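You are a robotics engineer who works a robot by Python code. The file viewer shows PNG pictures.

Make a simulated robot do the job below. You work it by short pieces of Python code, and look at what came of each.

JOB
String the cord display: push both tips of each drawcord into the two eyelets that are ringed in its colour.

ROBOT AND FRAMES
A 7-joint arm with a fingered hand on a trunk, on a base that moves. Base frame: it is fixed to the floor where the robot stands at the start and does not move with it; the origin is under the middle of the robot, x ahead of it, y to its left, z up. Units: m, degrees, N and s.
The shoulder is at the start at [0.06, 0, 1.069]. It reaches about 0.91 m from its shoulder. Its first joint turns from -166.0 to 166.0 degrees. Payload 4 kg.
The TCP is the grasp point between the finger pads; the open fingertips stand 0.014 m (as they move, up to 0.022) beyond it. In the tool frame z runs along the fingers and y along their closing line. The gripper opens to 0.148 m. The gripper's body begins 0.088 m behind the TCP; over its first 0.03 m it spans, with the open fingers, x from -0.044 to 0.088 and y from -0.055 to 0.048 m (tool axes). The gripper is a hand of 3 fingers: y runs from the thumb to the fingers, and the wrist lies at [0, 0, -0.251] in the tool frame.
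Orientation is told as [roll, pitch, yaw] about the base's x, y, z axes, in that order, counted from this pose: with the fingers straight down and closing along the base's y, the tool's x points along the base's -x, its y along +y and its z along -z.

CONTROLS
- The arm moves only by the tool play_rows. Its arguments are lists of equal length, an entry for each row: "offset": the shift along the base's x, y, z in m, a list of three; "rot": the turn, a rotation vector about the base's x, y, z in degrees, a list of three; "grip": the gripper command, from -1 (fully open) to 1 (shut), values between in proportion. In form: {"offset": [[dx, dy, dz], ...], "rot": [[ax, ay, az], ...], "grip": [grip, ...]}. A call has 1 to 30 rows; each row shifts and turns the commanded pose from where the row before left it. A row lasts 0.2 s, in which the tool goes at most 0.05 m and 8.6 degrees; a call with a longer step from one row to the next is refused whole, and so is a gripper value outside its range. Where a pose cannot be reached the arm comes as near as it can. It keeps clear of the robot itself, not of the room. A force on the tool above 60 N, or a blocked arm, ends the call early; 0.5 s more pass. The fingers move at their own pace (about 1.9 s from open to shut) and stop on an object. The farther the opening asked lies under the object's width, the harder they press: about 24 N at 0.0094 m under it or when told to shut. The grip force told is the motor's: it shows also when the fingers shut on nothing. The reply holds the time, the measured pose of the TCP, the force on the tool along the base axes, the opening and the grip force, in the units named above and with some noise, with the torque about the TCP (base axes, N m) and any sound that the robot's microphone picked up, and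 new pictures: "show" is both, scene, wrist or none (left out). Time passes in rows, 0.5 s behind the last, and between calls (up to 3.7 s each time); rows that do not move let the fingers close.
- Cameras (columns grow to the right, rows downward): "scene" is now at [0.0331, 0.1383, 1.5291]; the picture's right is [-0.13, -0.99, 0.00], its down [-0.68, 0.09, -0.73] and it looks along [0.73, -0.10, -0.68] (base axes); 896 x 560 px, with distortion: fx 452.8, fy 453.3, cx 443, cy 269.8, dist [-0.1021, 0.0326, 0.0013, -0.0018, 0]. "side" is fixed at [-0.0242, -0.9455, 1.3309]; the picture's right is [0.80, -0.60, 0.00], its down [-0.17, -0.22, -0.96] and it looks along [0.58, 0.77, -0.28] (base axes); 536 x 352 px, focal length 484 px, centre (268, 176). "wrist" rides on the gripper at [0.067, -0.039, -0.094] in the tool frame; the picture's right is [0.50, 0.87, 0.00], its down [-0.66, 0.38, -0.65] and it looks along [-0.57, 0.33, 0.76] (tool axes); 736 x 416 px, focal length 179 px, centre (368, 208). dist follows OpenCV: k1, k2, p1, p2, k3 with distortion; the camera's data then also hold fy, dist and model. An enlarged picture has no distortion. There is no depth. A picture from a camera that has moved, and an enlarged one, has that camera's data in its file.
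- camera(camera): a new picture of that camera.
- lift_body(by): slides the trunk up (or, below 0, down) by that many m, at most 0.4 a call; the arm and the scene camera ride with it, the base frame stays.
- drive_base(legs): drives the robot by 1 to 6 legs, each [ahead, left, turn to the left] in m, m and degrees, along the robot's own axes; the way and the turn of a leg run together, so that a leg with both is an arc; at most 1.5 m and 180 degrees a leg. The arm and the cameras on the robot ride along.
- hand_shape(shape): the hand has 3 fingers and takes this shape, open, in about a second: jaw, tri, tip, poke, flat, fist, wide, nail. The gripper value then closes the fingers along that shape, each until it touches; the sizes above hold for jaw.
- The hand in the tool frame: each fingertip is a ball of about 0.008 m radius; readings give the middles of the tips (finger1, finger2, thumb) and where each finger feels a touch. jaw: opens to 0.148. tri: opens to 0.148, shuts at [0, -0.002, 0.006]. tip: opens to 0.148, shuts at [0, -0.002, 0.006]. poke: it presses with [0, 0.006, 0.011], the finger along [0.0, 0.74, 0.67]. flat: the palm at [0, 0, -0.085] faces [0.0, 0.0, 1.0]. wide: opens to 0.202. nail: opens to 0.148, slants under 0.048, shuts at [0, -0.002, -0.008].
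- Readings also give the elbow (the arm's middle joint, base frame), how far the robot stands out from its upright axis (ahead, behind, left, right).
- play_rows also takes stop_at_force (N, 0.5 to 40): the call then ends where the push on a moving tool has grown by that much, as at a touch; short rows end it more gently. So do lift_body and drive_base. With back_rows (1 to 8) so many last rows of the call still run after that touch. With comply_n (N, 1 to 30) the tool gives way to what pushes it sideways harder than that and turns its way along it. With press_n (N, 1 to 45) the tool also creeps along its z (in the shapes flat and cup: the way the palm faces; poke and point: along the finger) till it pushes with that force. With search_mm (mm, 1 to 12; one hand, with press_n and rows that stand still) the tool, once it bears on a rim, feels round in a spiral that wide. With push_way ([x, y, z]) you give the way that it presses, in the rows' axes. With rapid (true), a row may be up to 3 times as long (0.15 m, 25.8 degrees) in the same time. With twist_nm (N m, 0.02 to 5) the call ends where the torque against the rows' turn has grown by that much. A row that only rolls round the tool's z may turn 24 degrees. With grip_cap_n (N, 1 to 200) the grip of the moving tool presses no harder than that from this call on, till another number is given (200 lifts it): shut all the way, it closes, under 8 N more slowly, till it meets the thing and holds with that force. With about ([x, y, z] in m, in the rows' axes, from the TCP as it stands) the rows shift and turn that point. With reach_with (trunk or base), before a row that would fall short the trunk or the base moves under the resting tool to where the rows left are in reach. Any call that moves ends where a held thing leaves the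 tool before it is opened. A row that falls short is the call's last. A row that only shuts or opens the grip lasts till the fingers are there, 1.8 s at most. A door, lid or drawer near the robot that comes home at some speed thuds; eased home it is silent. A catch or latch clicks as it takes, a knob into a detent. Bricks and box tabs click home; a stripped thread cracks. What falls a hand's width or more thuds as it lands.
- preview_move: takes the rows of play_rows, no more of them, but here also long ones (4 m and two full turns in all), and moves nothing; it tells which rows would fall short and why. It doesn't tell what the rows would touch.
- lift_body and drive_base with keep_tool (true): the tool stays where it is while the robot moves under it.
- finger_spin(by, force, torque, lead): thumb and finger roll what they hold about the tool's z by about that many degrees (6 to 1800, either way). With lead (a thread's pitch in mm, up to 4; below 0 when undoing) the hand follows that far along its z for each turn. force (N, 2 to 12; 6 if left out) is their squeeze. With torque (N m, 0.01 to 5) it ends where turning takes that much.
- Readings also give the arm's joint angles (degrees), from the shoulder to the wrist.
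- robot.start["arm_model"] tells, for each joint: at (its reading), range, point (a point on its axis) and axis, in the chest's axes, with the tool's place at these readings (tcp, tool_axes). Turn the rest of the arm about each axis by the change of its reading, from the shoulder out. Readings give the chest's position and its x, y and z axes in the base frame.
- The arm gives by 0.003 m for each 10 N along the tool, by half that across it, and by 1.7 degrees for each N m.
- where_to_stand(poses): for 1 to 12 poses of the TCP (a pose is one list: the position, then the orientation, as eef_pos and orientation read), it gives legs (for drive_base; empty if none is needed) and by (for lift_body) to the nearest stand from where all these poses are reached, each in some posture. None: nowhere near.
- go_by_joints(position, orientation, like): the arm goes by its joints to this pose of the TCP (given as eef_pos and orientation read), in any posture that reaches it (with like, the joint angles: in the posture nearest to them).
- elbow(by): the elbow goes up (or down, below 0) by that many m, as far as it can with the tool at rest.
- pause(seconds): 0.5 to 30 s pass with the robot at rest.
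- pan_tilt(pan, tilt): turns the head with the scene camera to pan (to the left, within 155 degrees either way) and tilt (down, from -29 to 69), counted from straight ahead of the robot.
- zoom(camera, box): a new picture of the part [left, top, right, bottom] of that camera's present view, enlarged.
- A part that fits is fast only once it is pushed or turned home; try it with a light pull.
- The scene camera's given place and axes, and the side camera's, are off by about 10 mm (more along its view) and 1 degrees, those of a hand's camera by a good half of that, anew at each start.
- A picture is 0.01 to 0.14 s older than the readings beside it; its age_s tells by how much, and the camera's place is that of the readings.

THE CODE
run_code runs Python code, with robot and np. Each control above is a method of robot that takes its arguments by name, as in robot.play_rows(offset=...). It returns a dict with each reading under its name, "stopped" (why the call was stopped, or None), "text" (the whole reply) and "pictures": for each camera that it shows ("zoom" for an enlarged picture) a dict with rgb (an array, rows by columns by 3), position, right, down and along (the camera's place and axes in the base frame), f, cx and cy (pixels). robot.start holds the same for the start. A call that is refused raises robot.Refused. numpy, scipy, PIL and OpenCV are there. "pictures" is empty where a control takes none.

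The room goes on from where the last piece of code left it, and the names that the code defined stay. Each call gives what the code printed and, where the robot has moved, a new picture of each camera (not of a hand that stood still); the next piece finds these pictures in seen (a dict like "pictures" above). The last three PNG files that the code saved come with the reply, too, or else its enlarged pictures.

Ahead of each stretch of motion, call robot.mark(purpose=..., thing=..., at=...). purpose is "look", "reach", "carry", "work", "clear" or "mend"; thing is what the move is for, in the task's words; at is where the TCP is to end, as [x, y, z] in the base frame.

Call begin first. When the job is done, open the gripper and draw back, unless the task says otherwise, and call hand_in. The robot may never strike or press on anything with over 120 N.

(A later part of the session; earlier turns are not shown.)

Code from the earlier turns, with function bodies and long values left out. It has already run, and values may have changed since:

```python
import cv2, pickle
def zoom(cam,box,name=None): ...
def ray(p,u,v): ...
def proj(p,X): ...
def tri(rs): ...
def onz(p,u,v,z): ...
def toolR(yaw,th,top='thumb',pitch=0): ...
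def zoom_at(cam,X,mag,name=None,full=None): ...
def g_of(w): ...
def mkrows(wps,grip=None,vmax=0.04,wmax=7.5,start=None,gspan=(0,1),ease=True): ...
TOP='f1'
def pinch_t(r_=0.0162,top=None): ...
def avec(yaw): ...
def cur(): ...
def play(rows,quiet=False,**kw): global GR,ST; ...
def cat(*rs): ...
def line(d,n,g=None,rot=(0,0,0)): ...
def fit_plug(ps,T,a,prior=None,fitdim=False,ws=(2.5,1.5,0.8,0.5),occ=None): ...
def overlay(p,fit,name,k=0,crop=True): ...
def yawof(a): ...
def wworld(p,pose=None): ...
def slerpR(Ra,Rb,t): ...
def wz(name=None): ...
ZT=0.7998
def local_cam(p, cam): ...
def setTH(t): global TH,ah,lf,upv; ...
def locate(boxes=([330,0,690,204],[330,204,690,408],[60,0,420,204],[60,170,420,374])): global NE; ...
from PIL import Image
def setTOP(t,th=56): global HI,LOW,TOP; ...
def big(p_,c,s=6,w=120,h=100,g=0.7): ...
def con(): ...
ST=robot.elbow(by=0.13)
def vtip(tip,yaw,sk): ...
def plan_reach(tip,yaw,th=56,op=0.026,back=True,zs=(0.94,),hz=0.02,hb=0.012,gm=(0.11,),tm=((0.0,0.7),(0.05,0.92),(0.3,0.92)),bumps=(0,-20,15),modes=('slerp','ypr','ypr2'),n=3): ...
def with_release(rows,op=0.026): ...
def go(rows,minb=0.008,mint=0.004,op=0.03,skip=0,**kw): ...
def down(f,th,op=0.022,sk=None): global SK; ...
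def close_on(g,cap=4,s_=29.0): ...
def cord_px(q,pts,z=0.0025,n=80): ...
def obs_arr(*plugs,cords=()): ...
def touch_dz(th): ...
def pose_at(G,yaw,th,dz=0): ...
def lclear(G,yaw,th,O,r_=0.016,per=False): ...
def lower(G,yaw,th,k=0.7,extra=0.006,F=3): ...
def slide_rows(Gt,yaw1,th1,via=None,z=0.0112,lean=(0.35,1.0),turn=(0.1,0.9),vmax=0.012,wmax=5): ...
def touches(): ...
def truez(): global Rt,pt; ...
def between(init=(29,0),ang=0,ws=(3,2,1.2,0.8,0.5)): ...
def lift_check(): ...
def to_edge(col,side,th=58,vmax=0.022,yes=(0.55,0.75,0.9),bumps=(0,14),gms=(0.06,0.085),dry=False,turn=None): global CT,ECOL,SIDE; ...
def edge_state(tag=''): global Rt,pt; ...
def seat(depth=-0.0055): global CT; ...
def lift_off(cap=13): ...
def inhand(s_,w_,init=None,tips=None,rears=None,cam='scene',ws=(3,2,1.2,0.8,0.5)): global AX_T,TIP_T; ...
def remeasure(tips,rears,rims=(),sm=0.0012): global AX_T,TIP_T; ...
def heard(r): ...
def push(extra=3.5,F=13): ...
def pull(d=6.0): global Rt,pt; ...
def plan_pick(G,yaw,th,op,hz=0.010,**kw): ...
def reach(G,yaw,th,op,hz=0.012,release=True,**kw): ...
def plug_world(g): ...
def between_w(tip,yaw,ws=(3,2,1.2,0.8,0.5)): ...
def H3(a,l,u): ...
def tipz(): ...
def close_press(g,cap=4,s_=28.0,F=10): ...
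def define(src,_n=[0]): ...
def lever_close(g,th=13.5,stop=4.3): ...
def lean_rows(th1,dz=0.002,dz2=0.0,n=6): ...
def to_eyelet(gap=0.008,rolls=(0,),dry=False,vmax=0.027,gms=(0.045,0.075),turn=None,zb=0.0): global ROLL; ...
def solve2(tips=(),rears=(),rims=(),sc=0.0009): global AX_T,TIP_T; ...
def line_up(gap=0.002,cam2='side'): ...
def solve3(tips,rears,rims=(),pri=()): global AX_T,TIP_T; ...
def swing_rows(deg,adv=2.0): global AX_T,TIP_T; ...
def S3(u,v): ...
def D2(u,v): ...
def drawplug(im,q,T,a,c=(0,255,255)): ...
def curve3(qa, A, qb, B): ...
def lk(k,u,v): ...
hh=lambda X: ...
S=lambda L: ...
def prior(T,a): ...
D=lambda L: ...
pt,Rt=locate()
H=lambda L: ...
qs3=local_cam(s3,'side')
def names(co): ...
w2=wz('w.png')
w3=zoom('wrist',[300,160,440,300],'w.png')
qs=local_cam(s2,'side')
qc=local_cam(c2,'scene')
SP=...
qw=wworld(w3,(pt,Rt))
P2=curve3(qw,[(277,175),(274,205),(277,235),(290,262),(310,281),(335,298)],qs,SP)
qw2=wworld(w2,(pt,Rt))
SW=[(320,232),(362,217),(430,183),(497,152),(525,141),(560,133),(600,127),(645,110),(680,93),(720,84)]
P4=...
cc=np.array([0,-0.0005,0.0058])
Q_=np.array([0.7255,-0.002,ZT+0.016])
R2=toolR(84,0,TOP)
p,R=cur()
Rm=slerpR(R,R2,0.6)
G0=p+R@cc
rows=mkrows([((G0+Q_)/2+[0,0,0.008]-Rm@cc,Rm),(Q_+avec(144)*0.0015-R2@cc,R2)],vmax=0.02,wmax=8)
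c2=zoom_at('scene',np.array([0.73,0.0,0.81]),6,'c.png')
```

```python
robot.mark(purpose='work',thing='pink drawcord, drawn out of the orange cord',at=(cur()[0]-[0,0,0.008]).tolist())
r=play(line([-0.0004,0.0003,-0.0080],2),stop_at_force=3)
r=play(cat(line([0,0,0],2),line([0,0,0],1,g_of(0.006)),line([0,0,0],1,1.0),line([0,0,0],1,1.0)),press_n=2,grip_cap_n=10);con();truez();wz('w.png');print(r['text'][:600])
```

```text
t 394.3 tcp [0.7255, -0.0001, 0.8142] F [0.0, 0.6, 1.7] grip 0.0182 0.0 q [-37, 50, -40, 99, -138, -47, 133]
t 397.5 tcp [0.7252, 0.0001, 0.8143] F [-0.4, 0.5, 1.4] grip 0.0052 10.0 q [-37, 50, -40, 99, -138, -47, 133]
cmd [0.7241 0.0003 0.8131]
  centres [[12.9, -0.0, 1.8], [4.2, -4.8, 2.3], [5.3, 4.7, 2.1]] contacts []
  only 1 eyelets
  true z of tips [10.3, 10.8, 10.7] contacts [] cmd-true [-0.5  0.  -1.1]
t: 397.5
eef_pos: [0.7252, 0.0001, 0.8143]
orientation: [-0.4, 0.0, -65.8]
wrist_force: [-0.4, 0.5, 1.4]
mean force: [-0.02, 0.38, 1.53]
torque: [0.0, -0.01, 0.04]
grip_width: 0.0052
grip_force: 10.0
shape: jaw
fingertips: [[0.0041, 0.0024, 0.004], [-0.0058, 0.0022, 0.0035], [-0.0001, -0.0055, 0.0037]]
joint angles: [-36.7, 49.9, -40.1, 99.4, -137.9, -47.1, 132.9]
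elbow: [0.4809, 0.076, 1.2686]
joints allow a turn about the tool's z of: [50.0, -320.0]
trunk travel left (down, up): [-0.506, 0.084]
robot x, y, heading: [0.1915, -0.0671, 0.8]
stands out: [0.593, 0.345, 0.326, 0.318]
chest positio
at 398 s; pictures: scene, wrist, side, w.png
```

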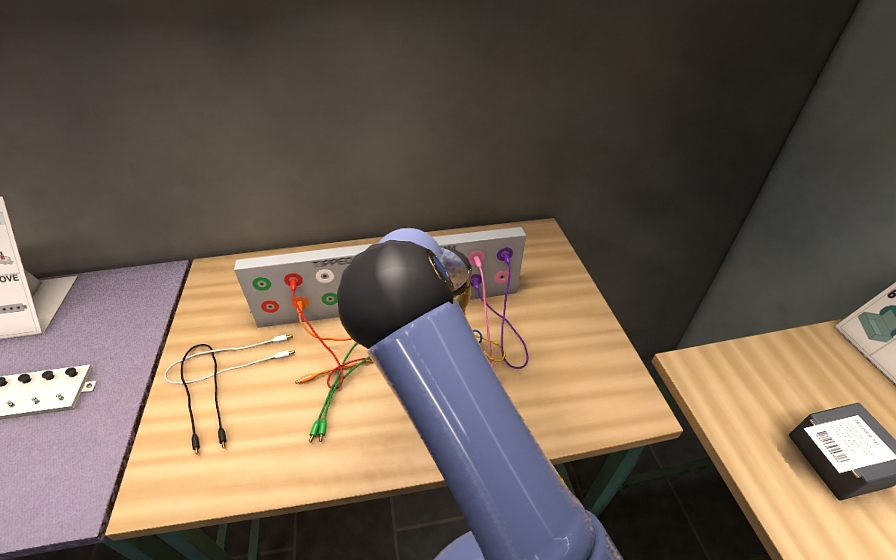

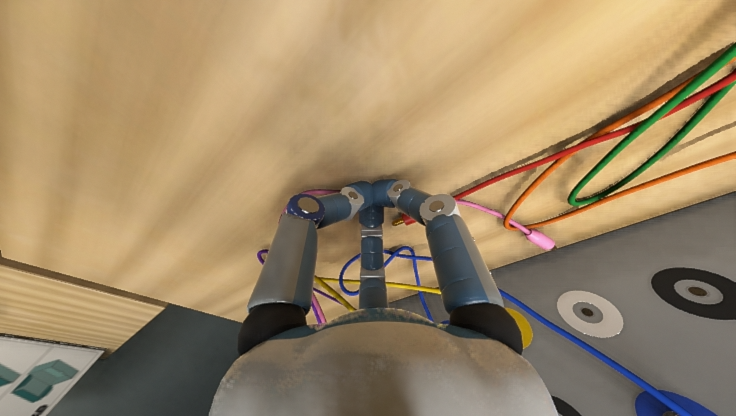

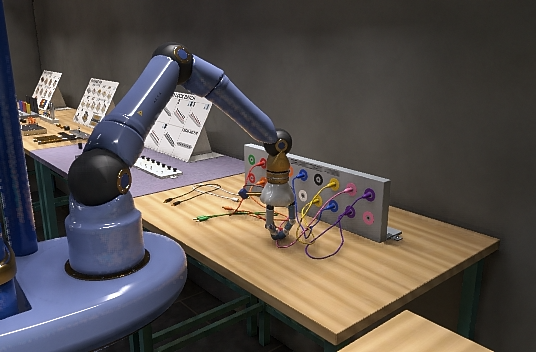

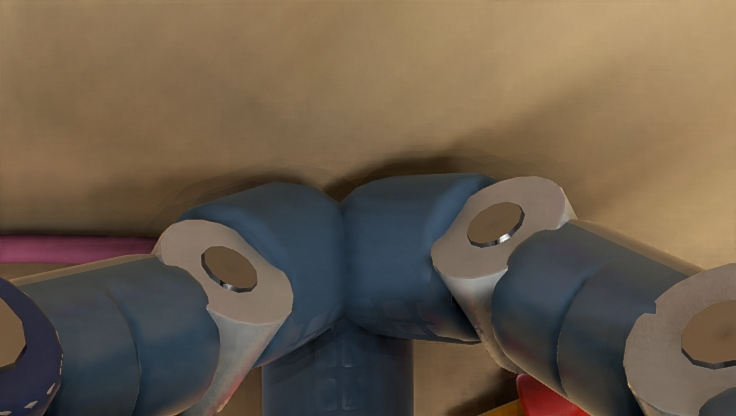

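```python
r=play(line([-0.006,-0.004,0.012],3));con();s2=zoom_at('side',np.array([0.72,-0.0,0.81]),6);Image.fromarray(cv2.resize(s2['rgb'],None,fx=2,fy=2,interpolation=cv2.INTER_CUBIC)).save('s.png');w3=zoom('wrist',[280,140,480,260],'w.png')
```

```text
t 398.6 tcp [0.7187, -0.0056, 0.8241] F [0.5, 0.5, 0.5] grip 0.0051 9.6 q [-37, 48, -41, 101, -139, -47, 132]
  centres [[13.3, 0.8, 2.1], [4.2, -4.8, 2.3], [5.3, 4.7, 2.1]] contacts []
at 399 s; pictures: scene, wrist, side, s.png, w.png
```

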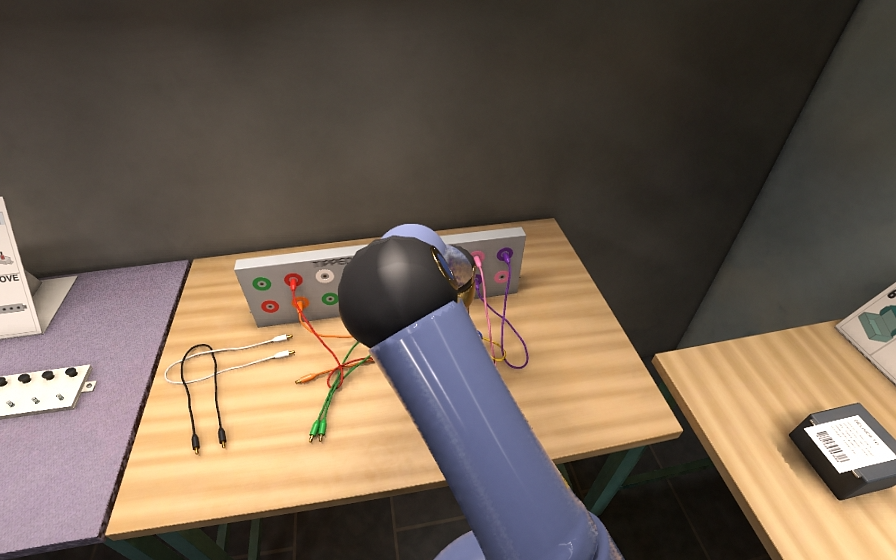

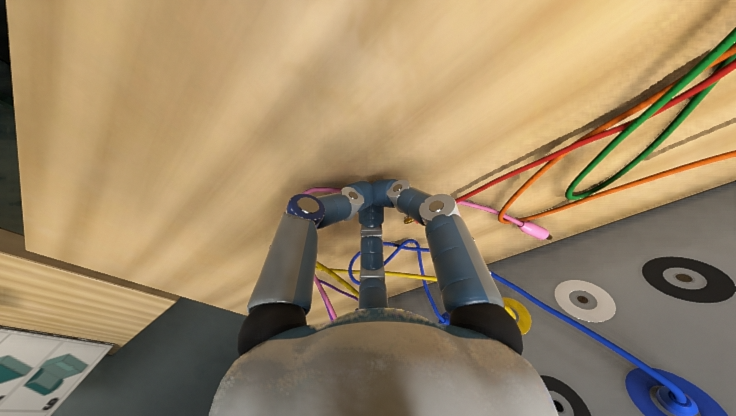

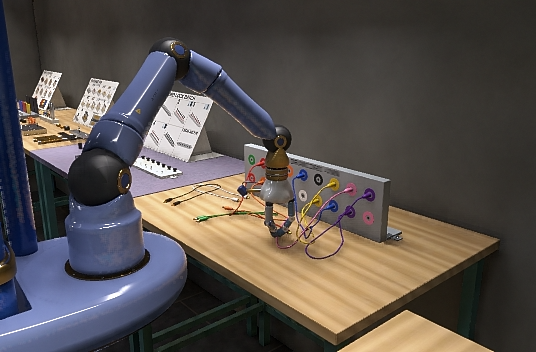

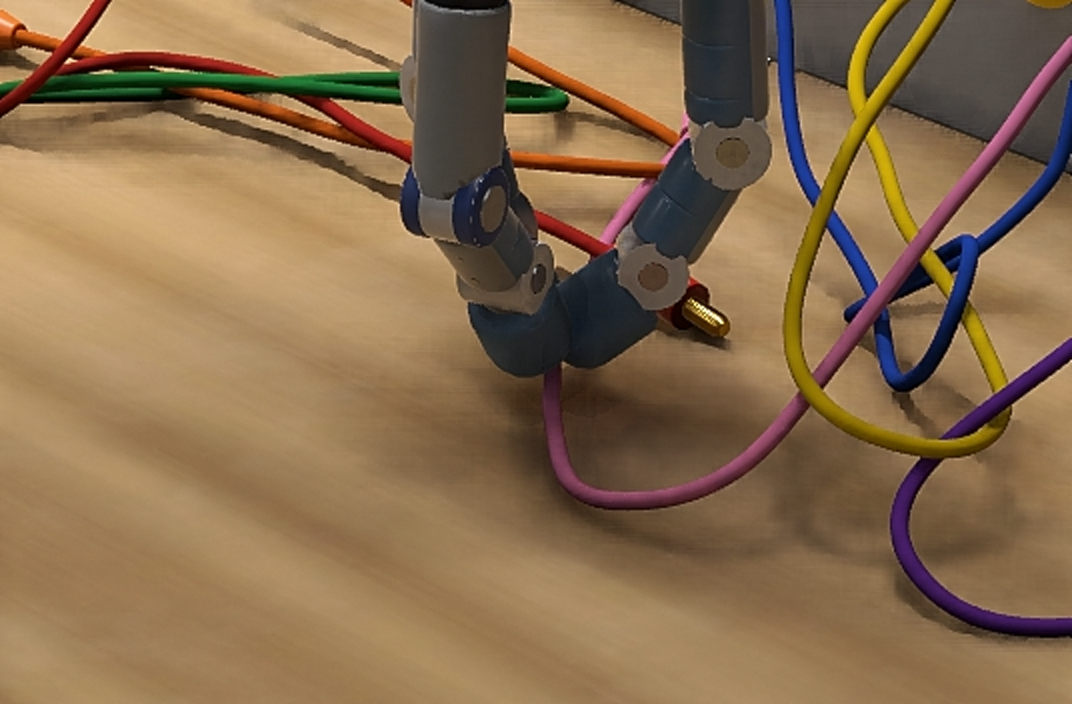

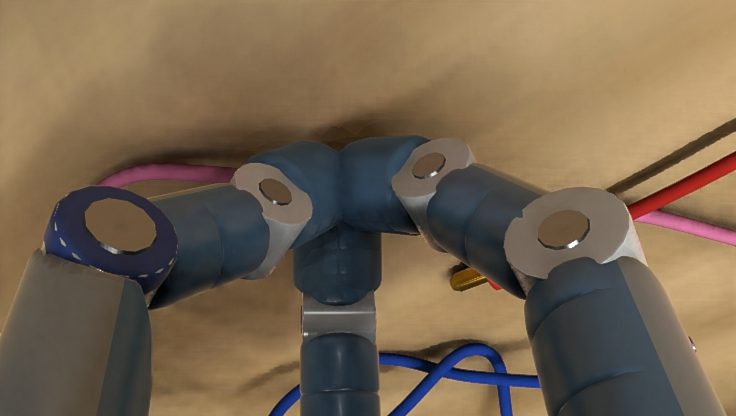

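```python
pt,Rt=locate();qs=local_cam(s2,'side');qw=wworld(w3,(pt,Rt))
print([(proj(qs,x)[0]*2).round() for x in P4[4:]])
curve3(qw,[(232,175),(200,173),(160,171),(125,176)],qs,H([(552,372),(551,410),(555,450),(570,482),(600,498),(650,499),(700,485)]));None
```

```text
only 2 eyelets
[array([561., 370.]), array([564., 380.]), array([563., 393.]), array([562., 411.]), array([559., 428.]), array([559., 457.])]
   (232, 175) [ 0.7029 -0.0261  0.81  ] h 10.2 e 0.0
   (200, 173) [ 0.6984 -0.0324  0.809 ] h 9.2 e 0.0
   (160, 171) [ 0.6931 -0.0411  0.8069] h 7.1 e 0.0
   (125, 176) [ 0.689  -0.0486  0.8074] h 7.6 e 0.0
at 399 s; pictures: 1830_zoom.png, 1831_zoom.png, 1832_zoom.png
```

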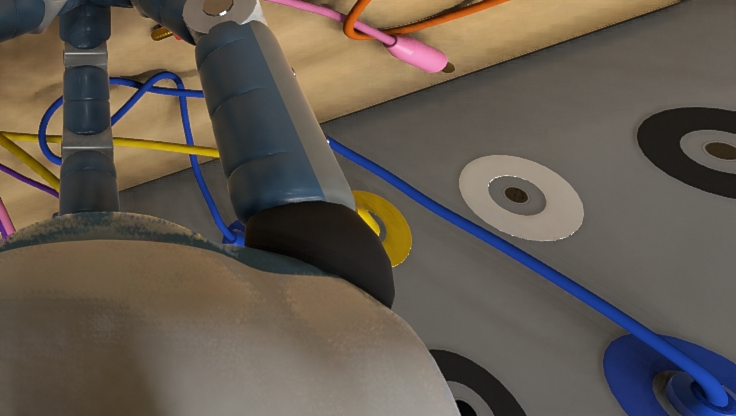

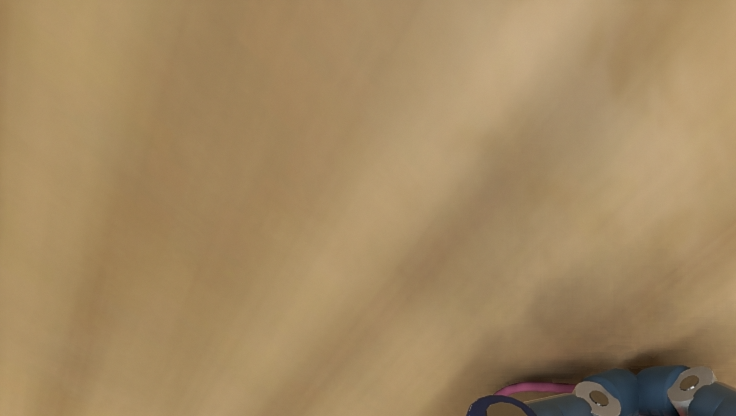

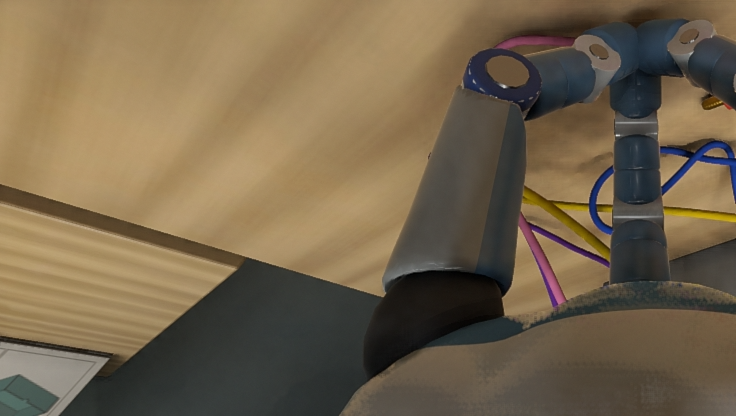

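```python
p,R=cur();tgt=np.array([0.655,-0.045,0.868])
robot.mark(purpose='work',thing='pink drawcord, drawn out of the orange cord',at=tgt.tolist())
rows=mkrows([(tgt,R)],vmax=0.014);go(rows,mint=0.0,op=0.006);con()
s2=zoom('side',[215,190,335,268]);Image.fromarray(cv2.resize(s2['rgb'],None,fx=2,fy=2,interpolation=cv2.INTER_CUBIC)).save('s.png');w3=zoom('wrist',[330,130,600,290],'w.png')
```

```text
rows 8 clear board 0.115 table 0.013 ik True min|q6| 45 end [-41, 35, -47, 116, -143, -45, 128]
t 400.8 tcp [0.6527, -0.0462, 0.8667] F [0.2, 0.5, 0.0] grip 0.005 10.6 q [-41, 36, -47, 116, -142, -44, 127]
  centres [[13.3, 0.8, 2.1], [4.8, -4.5, 1.5], [5.3, 4.7, 2.1]] contacts []
at 401 s; pictures: scene, wrist, side, s.png, w.png
```

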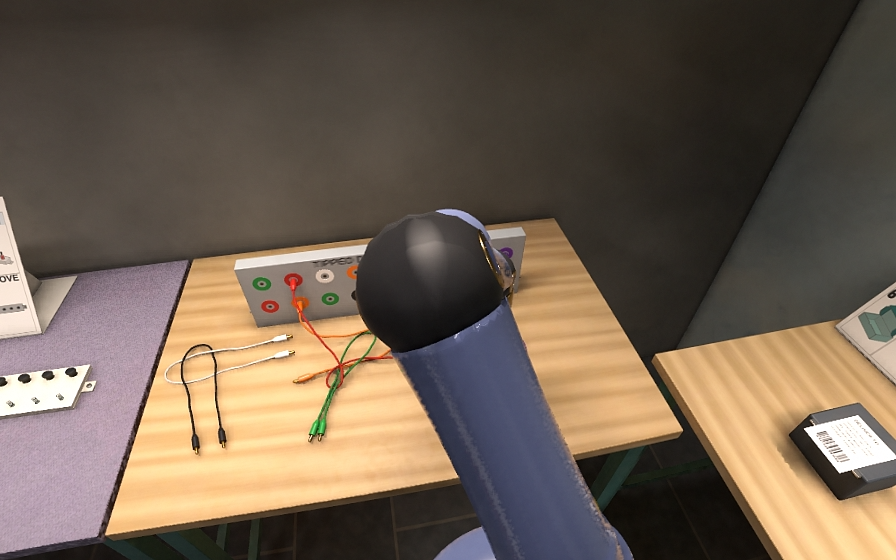

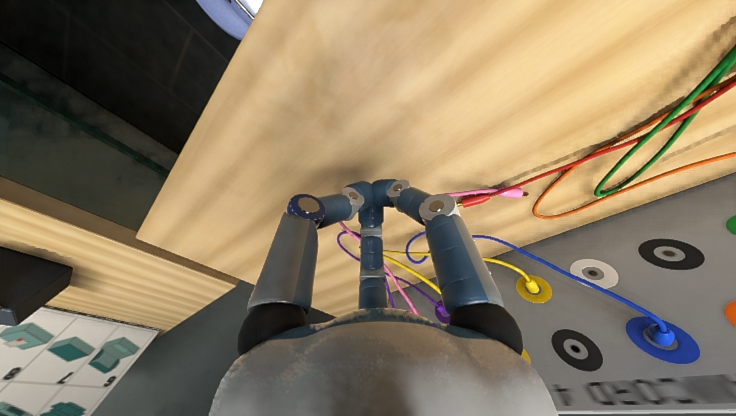

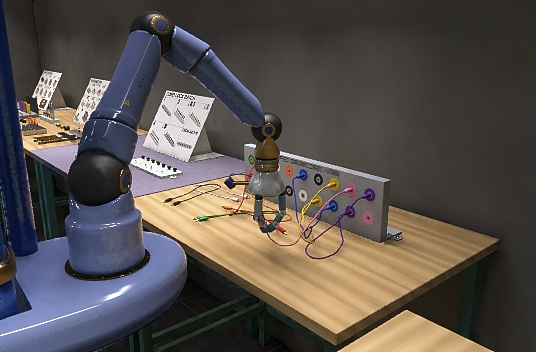

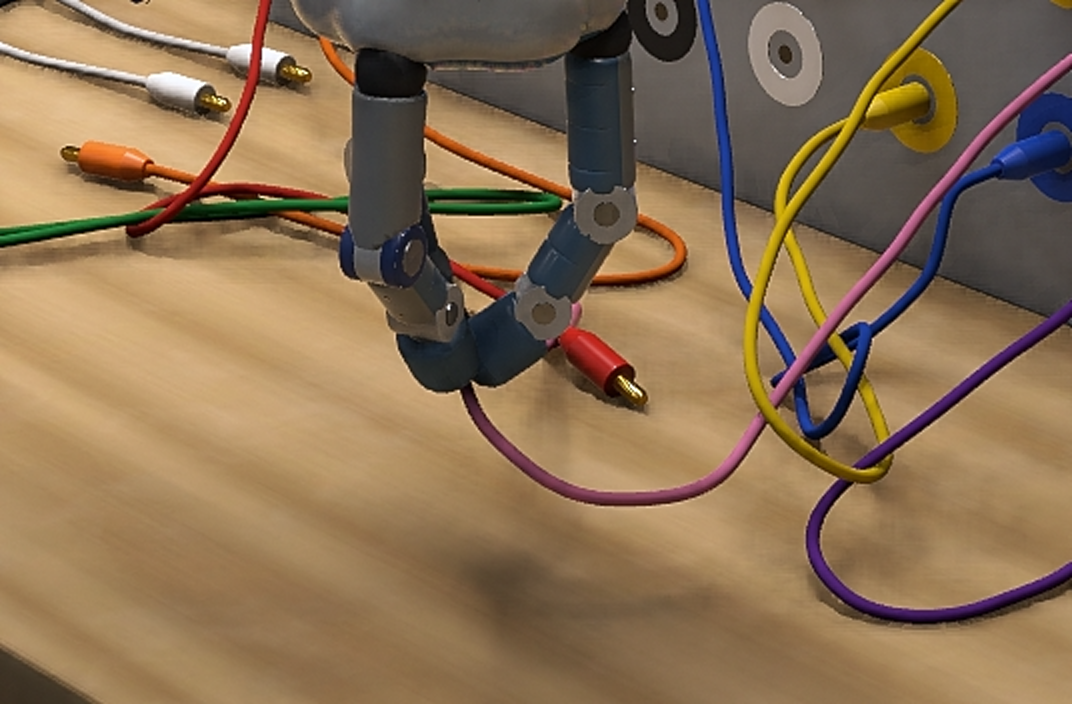

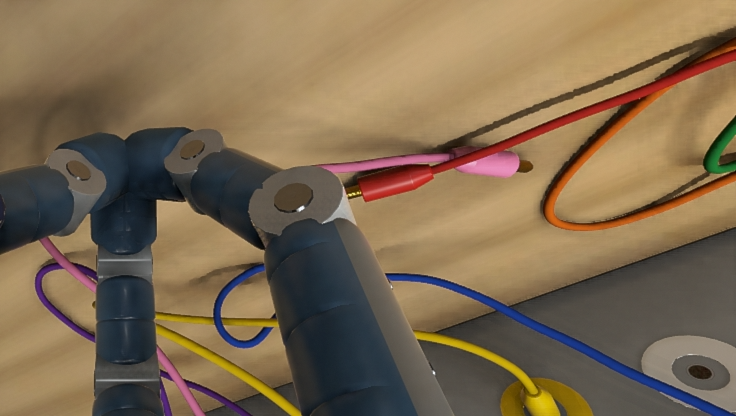

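```python
p,R=cur();tgt=np.array([0.602,-0.082,0.905])
robot.mark(purpose='work',thing='pink drawcord, drawn clear of the red cord',at=tgt.tolist())
rows=mkrows([(tgt,R)],vmax=0.014);go(rows,mint=0.0,op=0.006);con()
s2=zoom('side',[205,190,325,268]);Image.fromarray(cv2.resize(s2['rgb'],None,fx=2,fy=2,interpolation=cv2.INTER_CUBIC)).save('s.png');w3=zoom('wrist',[330,130,600,290],'w.png')
```

```text
rows 7 clear board 0.182 table 0.055 ik True min|q6| 44 end [-46, 25, -56, 126, -151, -44, 127]
t 403.1 tcp [0.6017, -0.0806, 0.9042] F [0.1, -0.1, -0.1] grip 0.005 9.9 q [-47, 26, -58, 126, -149, -44, 125]
  centres [[13.3, 0.8, 2.1], [4.8, -4.5, 1.5], [5.3, 4.7, 2.1]] contacts []
at 403 s; pictures: scene, wrist, side, s.png, w.png
```

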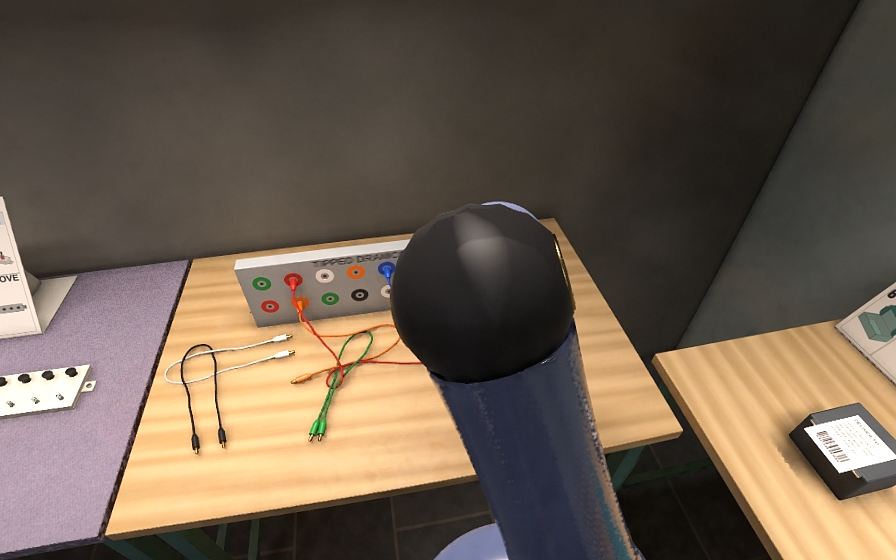

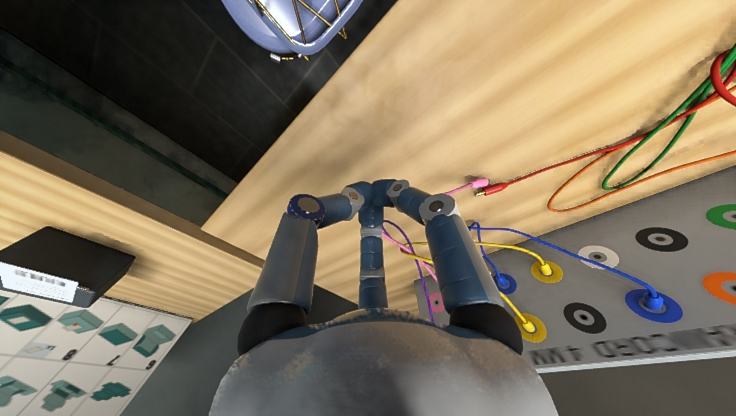

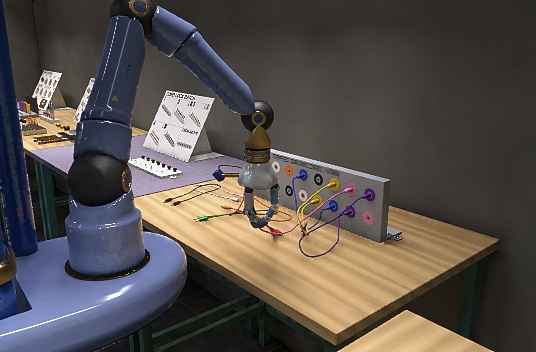

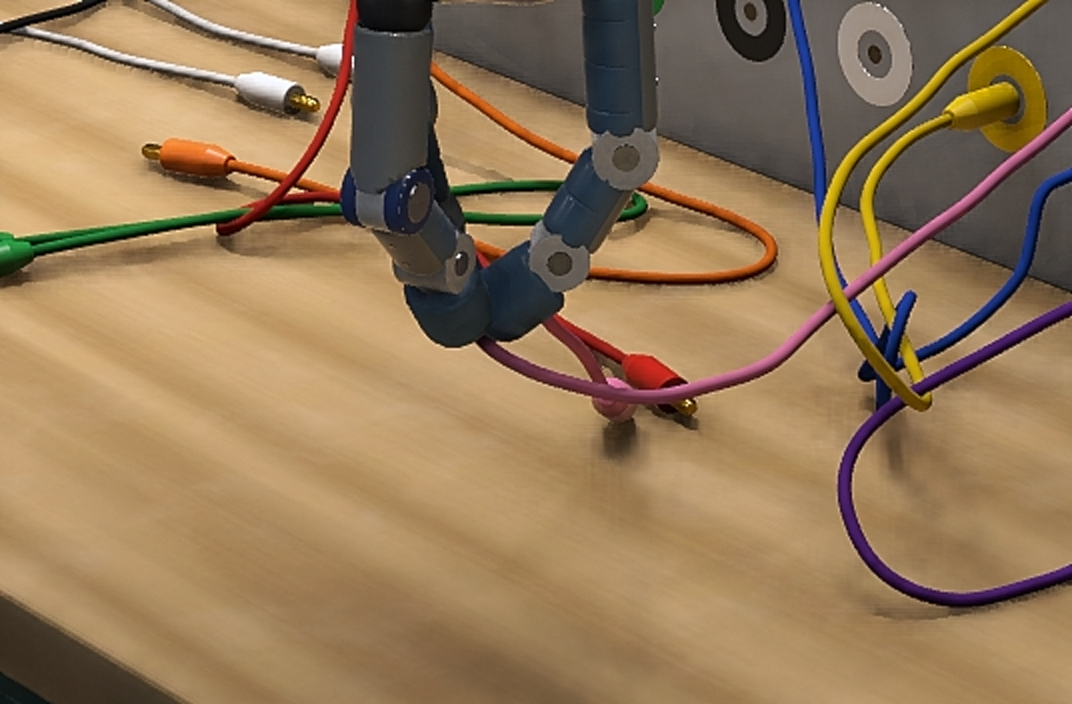

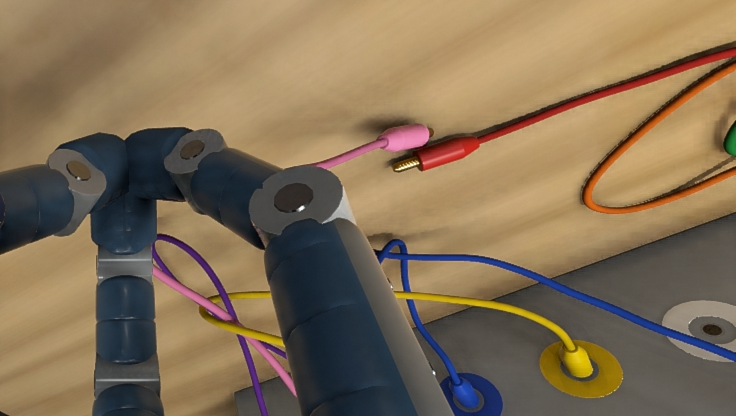

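```python
pt,Rt=locate();qs=local_cam(s2,'side');qw=wworld(w3,(pt,Rt))
print('pink tip',onz(qw,433,133,ZT+0.003),'rear',tri([ray(qw,385,143),ray(qs,603/2,392/2)]))
print('red tip',onz(qw,393,167,ZT+0.0056),onz(qs,696/2,409/2,ZT+0.0056),'rear',onz(qw,478,139,ZT+0.0056),onz(qs,626/2,360/2,ZT+0.0056));wz('w.png')
```

```text
pink tip [0.7327 0.0213 0.8028] rear (array([ 0.7071, -0.0033,  0.8207]), [np.float64(0.00045855576498825046), np.float64(0.00045855576498804066)])
red tip [ 0.7403 -0.0019  0.8054] [ 0.743  -0.0027  0.8054] rear [0.7477 0.0384 0.8054] [0.7498 0.0407 0.8054]
at 403 s; pictures: w.png
```

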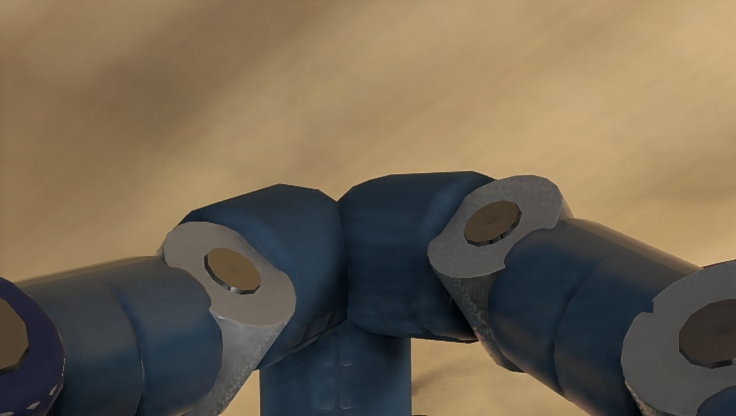

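```python
p,R=cur();tgt=np.array([0.622,-0.155,0.822])
robot.mark(purpose='carry',thing='pink drawcord, laid down on the free part of the table',at=tgt.tolist())
rows=mkrows([(np.array([0.601,-0.122,0.932]),R),(np.array([0.606,-0.152,0.885]),R),(tgt,R)],vmax=0.02);go(rows,mint=0.0,op=0.006);con();pt,Rt=locate()
s2=zoom('side',[225,200,345,278]);Image.fromarray(cv2.resize(s2['rgb'],None,fx=2,fy=2,interpolation=cv2.INTER_CUBIC)).save('s.png');w3=zoom('wrist',[330,110,600,270],'w.png')
```

```text
rows 10 clear board 0.212 table 0.006 ik True min|q6| 37 end [-23, 39, -44, 121, -135, -37, 104]
t 404.5 tcp [0.6005, -0.1112, 0.9269] F [0.1, 0.1, 0.4] grip 0.0002 0.1 q [-50, 27, -68, 125, -147, -50, 118] stopped in row 4: the held thing left the tool; the commanded pose is now the measured one
cmd [ 0.6004 -0.11    0.9266]
Traceback (most recent call last):
  File "code337", line 3, in <module>
    rows=mkrows([(np.array([0.601,-0.122,0.932]),R),(np.array([0.606,-0.152,0.885]),R),(tgt,R)],vmax=0.02);go(rows,mint=0.0,op=0.006);con();pt,Rt=locate()
                                                                                                           ~~^^^^^^^^^^^^^^^^^^^^^^^^
  File "code135", line 10, in go
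    r=play(rows,**kw);must(not r['stopped'],'stopped');return r
                      ~~~~^^^^^^^^^^^^^^^^^^^^^^^^^^^^
  File "code76", line 35, in must
    if not c: raise Halt(msg)
              ^^^^^^^^^^^^^^^
Halt: stopped
at 405 s; pictures: scene, wrist, side
```

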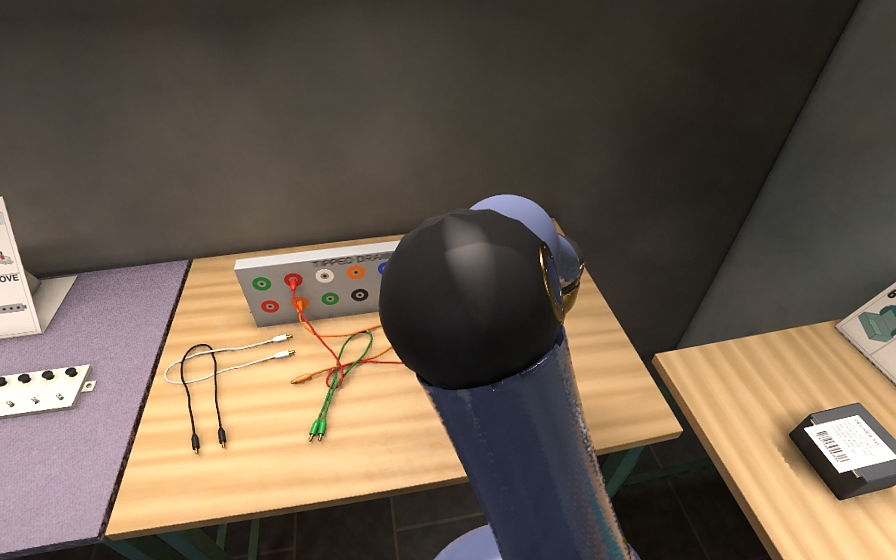

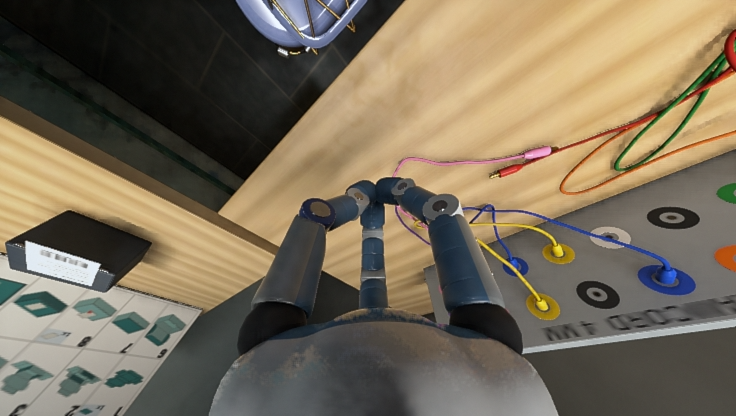

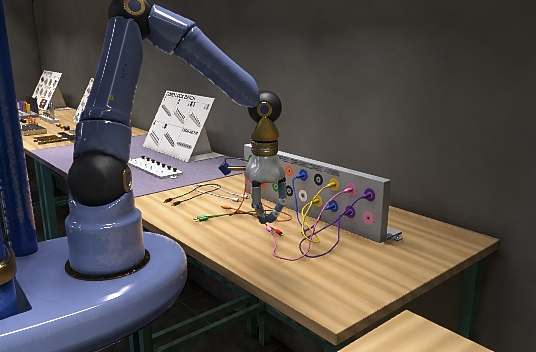

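```python
pt,Rt=locate()
s2=zoom('side',[235,205,335,270]);Image.fromarray(cv2.resize(s2['rgb'],None,fx=2,fy=2,interpolation=cv2.INTER_CUBIC)).save('s.png');w3=zoom('wrist',[380,110,600,240],'w.png');w4=zoom('wrist',[470,125,593,195],'w4.png')
```

```text
at 405 s; pictures: s.png, w.png, w4.png
```

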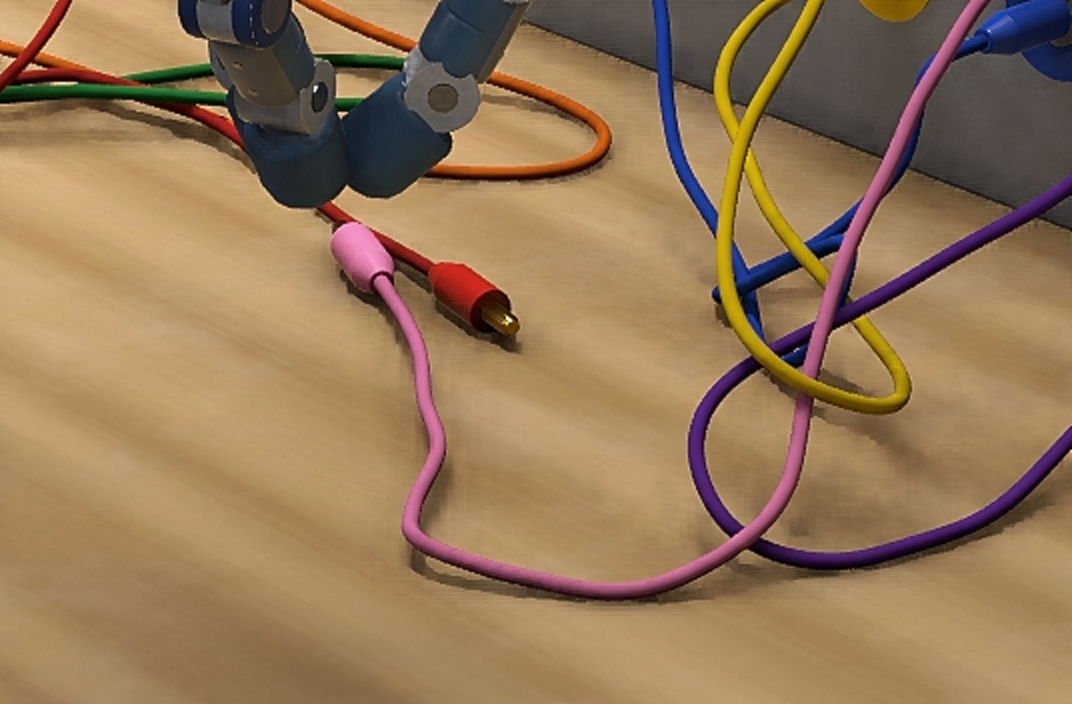

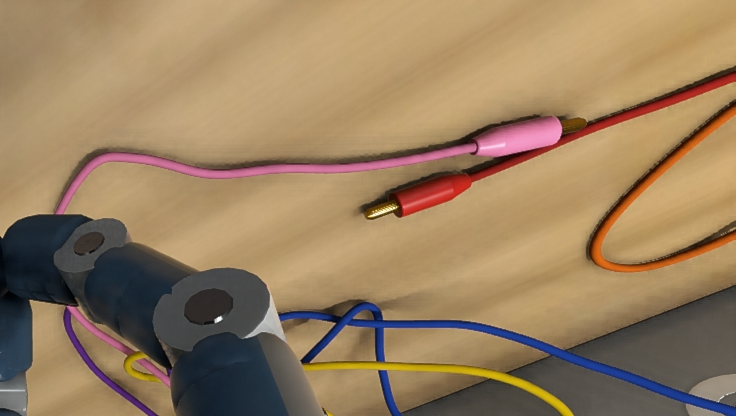

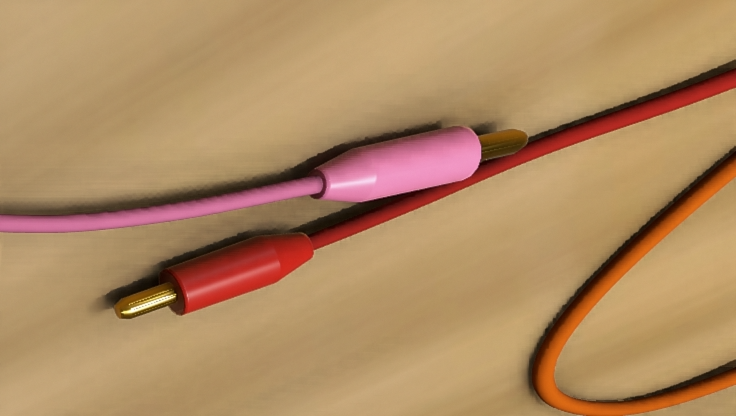

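```python
qw=wworld(w4,(pt,Rt));qs=local_cam(s2,'side')
A=onz(qw,528,137,ZT+0.0056);B=onz(qw,320,184,ZT+0.0056);print(A,B,np.linalg.norm(A-B),yawof(A-B))
f=fit_plug([qw,qs],A,(A-B)/np.linalg.norm(A-B),ws=(2,1.2,0.7,0.5));print(f['T'],f['a'],yawof(f['a']),f['n'],f['inl']);PKT,PKY=f['T'],yawof(f['a'])
Image.fromarray(np.hstack([cv2.resize(overlay(q,f,None,k),(500,400)) for k,q in enumerate([qw,qs])])).save('a.png')
print('red',[onz(qw,u,v,ZT+h).round(4) for u,v,h in[(115,311,.0056),(312,243,.0056),(400,205,.005),(500,163,.004),(600,125,.004)]])
qw3=wworld(w3,(pt,Rt));curve3(qw3,[(465,148),(440,153),(400,161),(350,166),(300,168),(260,171),(215,174),(170,166),(115,157)],qs,H([(380,281),(400,310),(418,345),(424,385),(428,415),(437,445),(430,475),(414,500),(411,525),(425,545),(470,563)]));None
```

```text
[0.7495 0.0799 0.8054] [0.7352 0.0421 0.8054] 0.040414220405971854 69.26512046374722
[0.7479 0.0788 0.807 ] [ 0.3253  0.9456 -0.0004] 71.01780801224933 223 133
red [array([ 0.7429, -0.0026,  0.8054]), array([0.7505, 0.0386, 0.8054]), array([0.7521, 0.0563, 0.8048]), array([0.7545, 0.0757, 0.8038]), array([0.757 , 0.0936, 0.8038])]
   (465, 148) [0.7401 0.0422 0.7977] h -2.1 e 0.0
   (440, 153) [0.7332 0.0317 0.8012] h 1.4 e 0.0
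   (400, 161) [0.7214 0.0149 0.808 ] h 8.2 e 0.0
   (350, 166) [ 0.7127 -0.0021  0.8064] h 6.6 e 0.0
   (300, 168) [ 0.7007 -0.0196  0.807 ] h 7.2 e 0.0
   (260, 171) [ 0.6903 -0.034   0.8096] h 9.8 e 0.0
   (215, 174) [ 0.6806 -0.0498  0.8095] h 9.7 e 0.0
   (170, 166) [ 0.6669 -0.0636  0.8078] h 8.0 e 0.0
   (115, 157) [ 0.6506 -0.0806  0.8059] h 6.1 e 0.0
at 405 s; pictures: a.png
```

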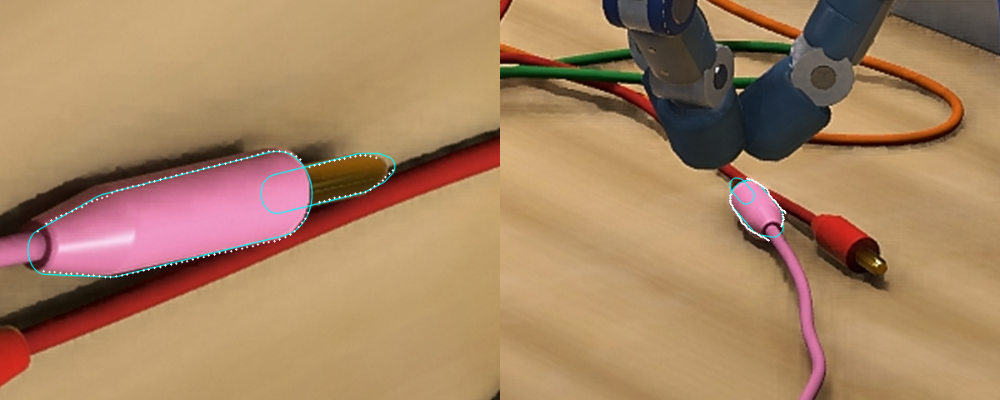

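```python
PKT=np.array([0.7485,0.079,ZT+0.0056]);PKY=70.5;setTH(13.5)
G_=PKT-0.023*avec(PKY)
rows=mkrows([wp(0.69,0.0,0.89,76,8),wp(G_[0],G_[1],ZT+0.028,PKY,13.5)],vmax=0.035,wmax=7);rows['grip']=[g_of(0.006)]*len(rows['grip'])
robot.mark(purpose='mend',thing='pink drawcord tip, slid away from the red cord',at=wp(G_[0],G_[1],ZT+0.018,PKY,13.5)[0].tolist())
go(rows,mint=0.0,op=0.006,grip_cap_n=4);truez();print([(pt+Rt@np.array(x)).round(4) for x in ST['fingertips']],G_);wz('w.png')
s2=zoom_at('side',G_,6);Image.fromarray(cv2.resize(s2['rgb'],None,fx=2,fy=2,interpolation=cv2.INTER_CUBIC)).save('s.png')
```

```text
rows 9 clear board 0.093 table 0.018 ik True min|q6| 51 end [-41, 50, -46, 99, -118, -53, 135]
t 407.1 tcp [0.745, 0.0635, 0.8372] F [-0.3, -0.5, -1.1] grip 0.0043 0.1 q [-41, 50, -45, 99, -118, -53, 135]
  true z of tips [33.9, 29.1, 30.2] contacts [] cmd-true [-2.7 -0.7 -0.9]
[array([0.7499, 0.0757, 0.8337]), array([0.752 , 0.0574, 0.8289]), array([0.7355, 0.0634, 0.83  ])] [0.7408 0.0573 0.8054]
at 407 s; pictures: scene, wrist, side, w.png, s.png
```

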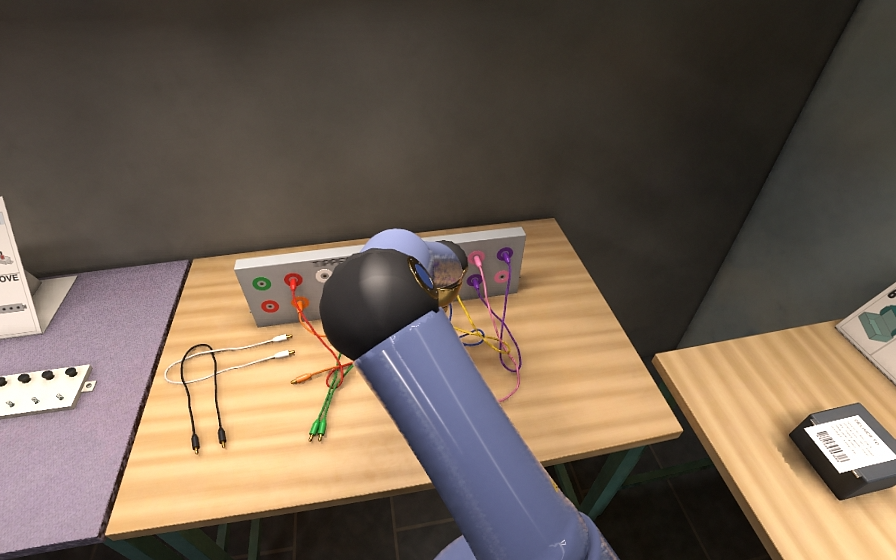

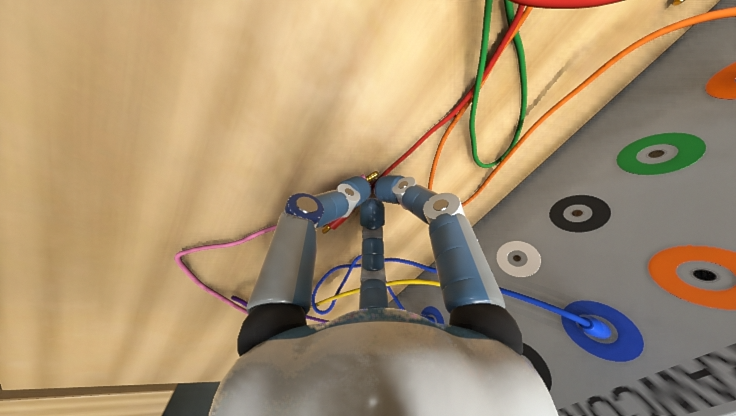

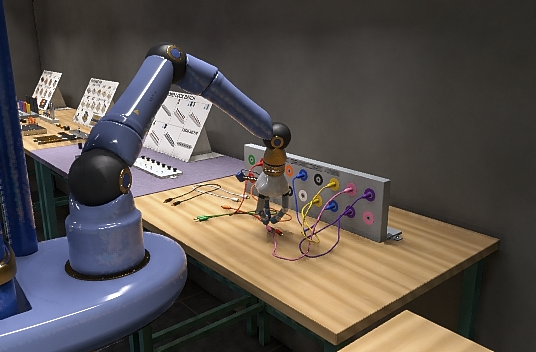

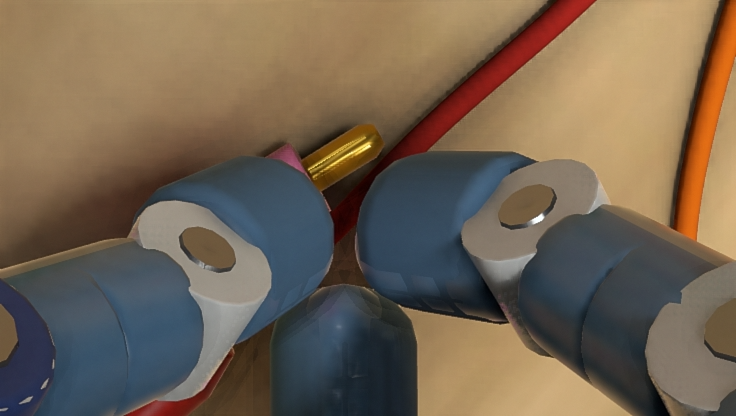

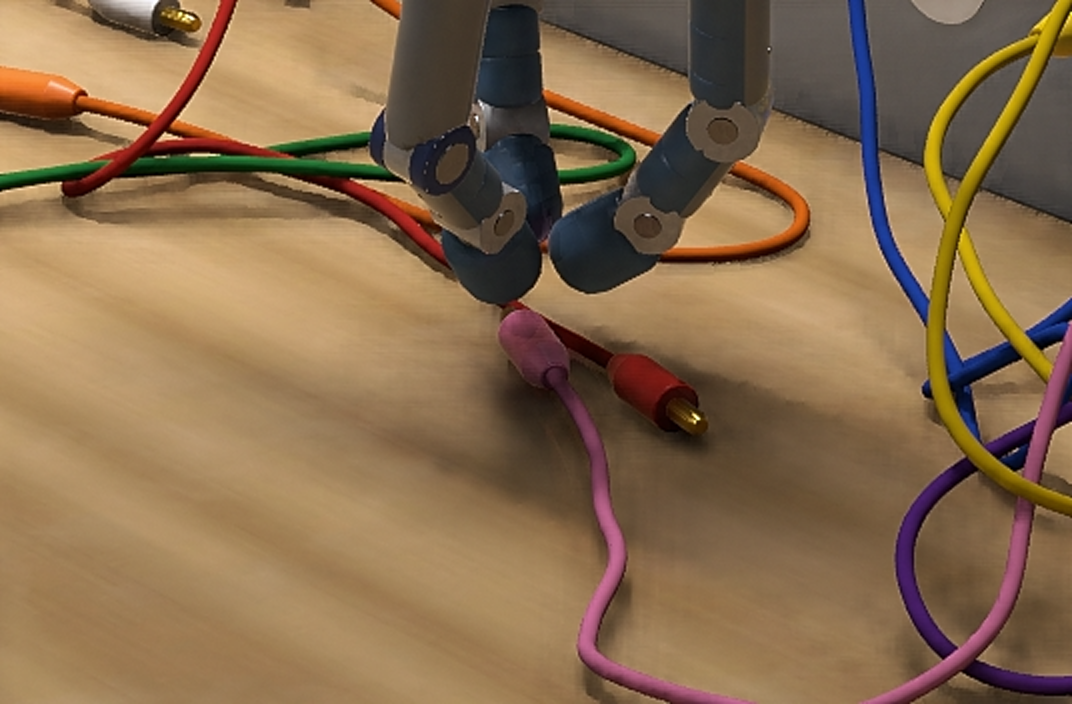

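```python
r=play(cat(line([-0.003,-0.003,-0.006],1),line([0,0,-0.008],3)),stop_at_force=1.5);con();truez()
r=play(line(avec(165)*0.032,4),press_n=1.5,push_way=[0,0,-1]);con();truez();wz('w.png')
s2=zoom_at('side',G_,6);Image.fromarray(cv2.resize(s2['rgb'],None,fx=2,fy=2,interpolation=cv2.INTER_CUBIC)).save('s.png')
```

```text
t 409.0 tcp [0.7399, 0.0604, 0.8228] F [0.8, 0.1, 0.9] grip 0.0052 0.0 q [-40, 51, -44, 101, -116, -51, 132] stopped in row 4: the force on the tool changed by as much as was asked; the commanded pose now lies on the ro
cmd [0.7397 0.0601 0.8216]
  centres [[18.8, -0.0, 4.9], [2.1, -8.9, 0.5], [2.3, 9.4, 1.4]] contacts [[1.2, 4.0, -4.9]]
  true z of tips [19.7, 15.2, 16.0] contacts [9.8] cmd-true [-0.7 -0.2 -0.5]
t 410.2 tcp [0.7098, 0.0656, 0.822] F [-0.2, -0.5, -0.1] grip 0.0053 0.0 q [-43, 47, -44, 108, -114, -48, 130]
cmd [0.71   0.0681 0.8209]
  centres [[18.8, -0.0, 4.9], [2.1, -8.9, 0.5], [1.9, 10.3, 0.4]] contacts [[2.1, -5.2, -5.8]]
  true z of tips [19.5, 14.9, 14.7] contacts [8.6] cmd-true [-0.5  0.3 -0.8]
at 410 s; pictures: scene, wrist, side, w.png, s.png
```

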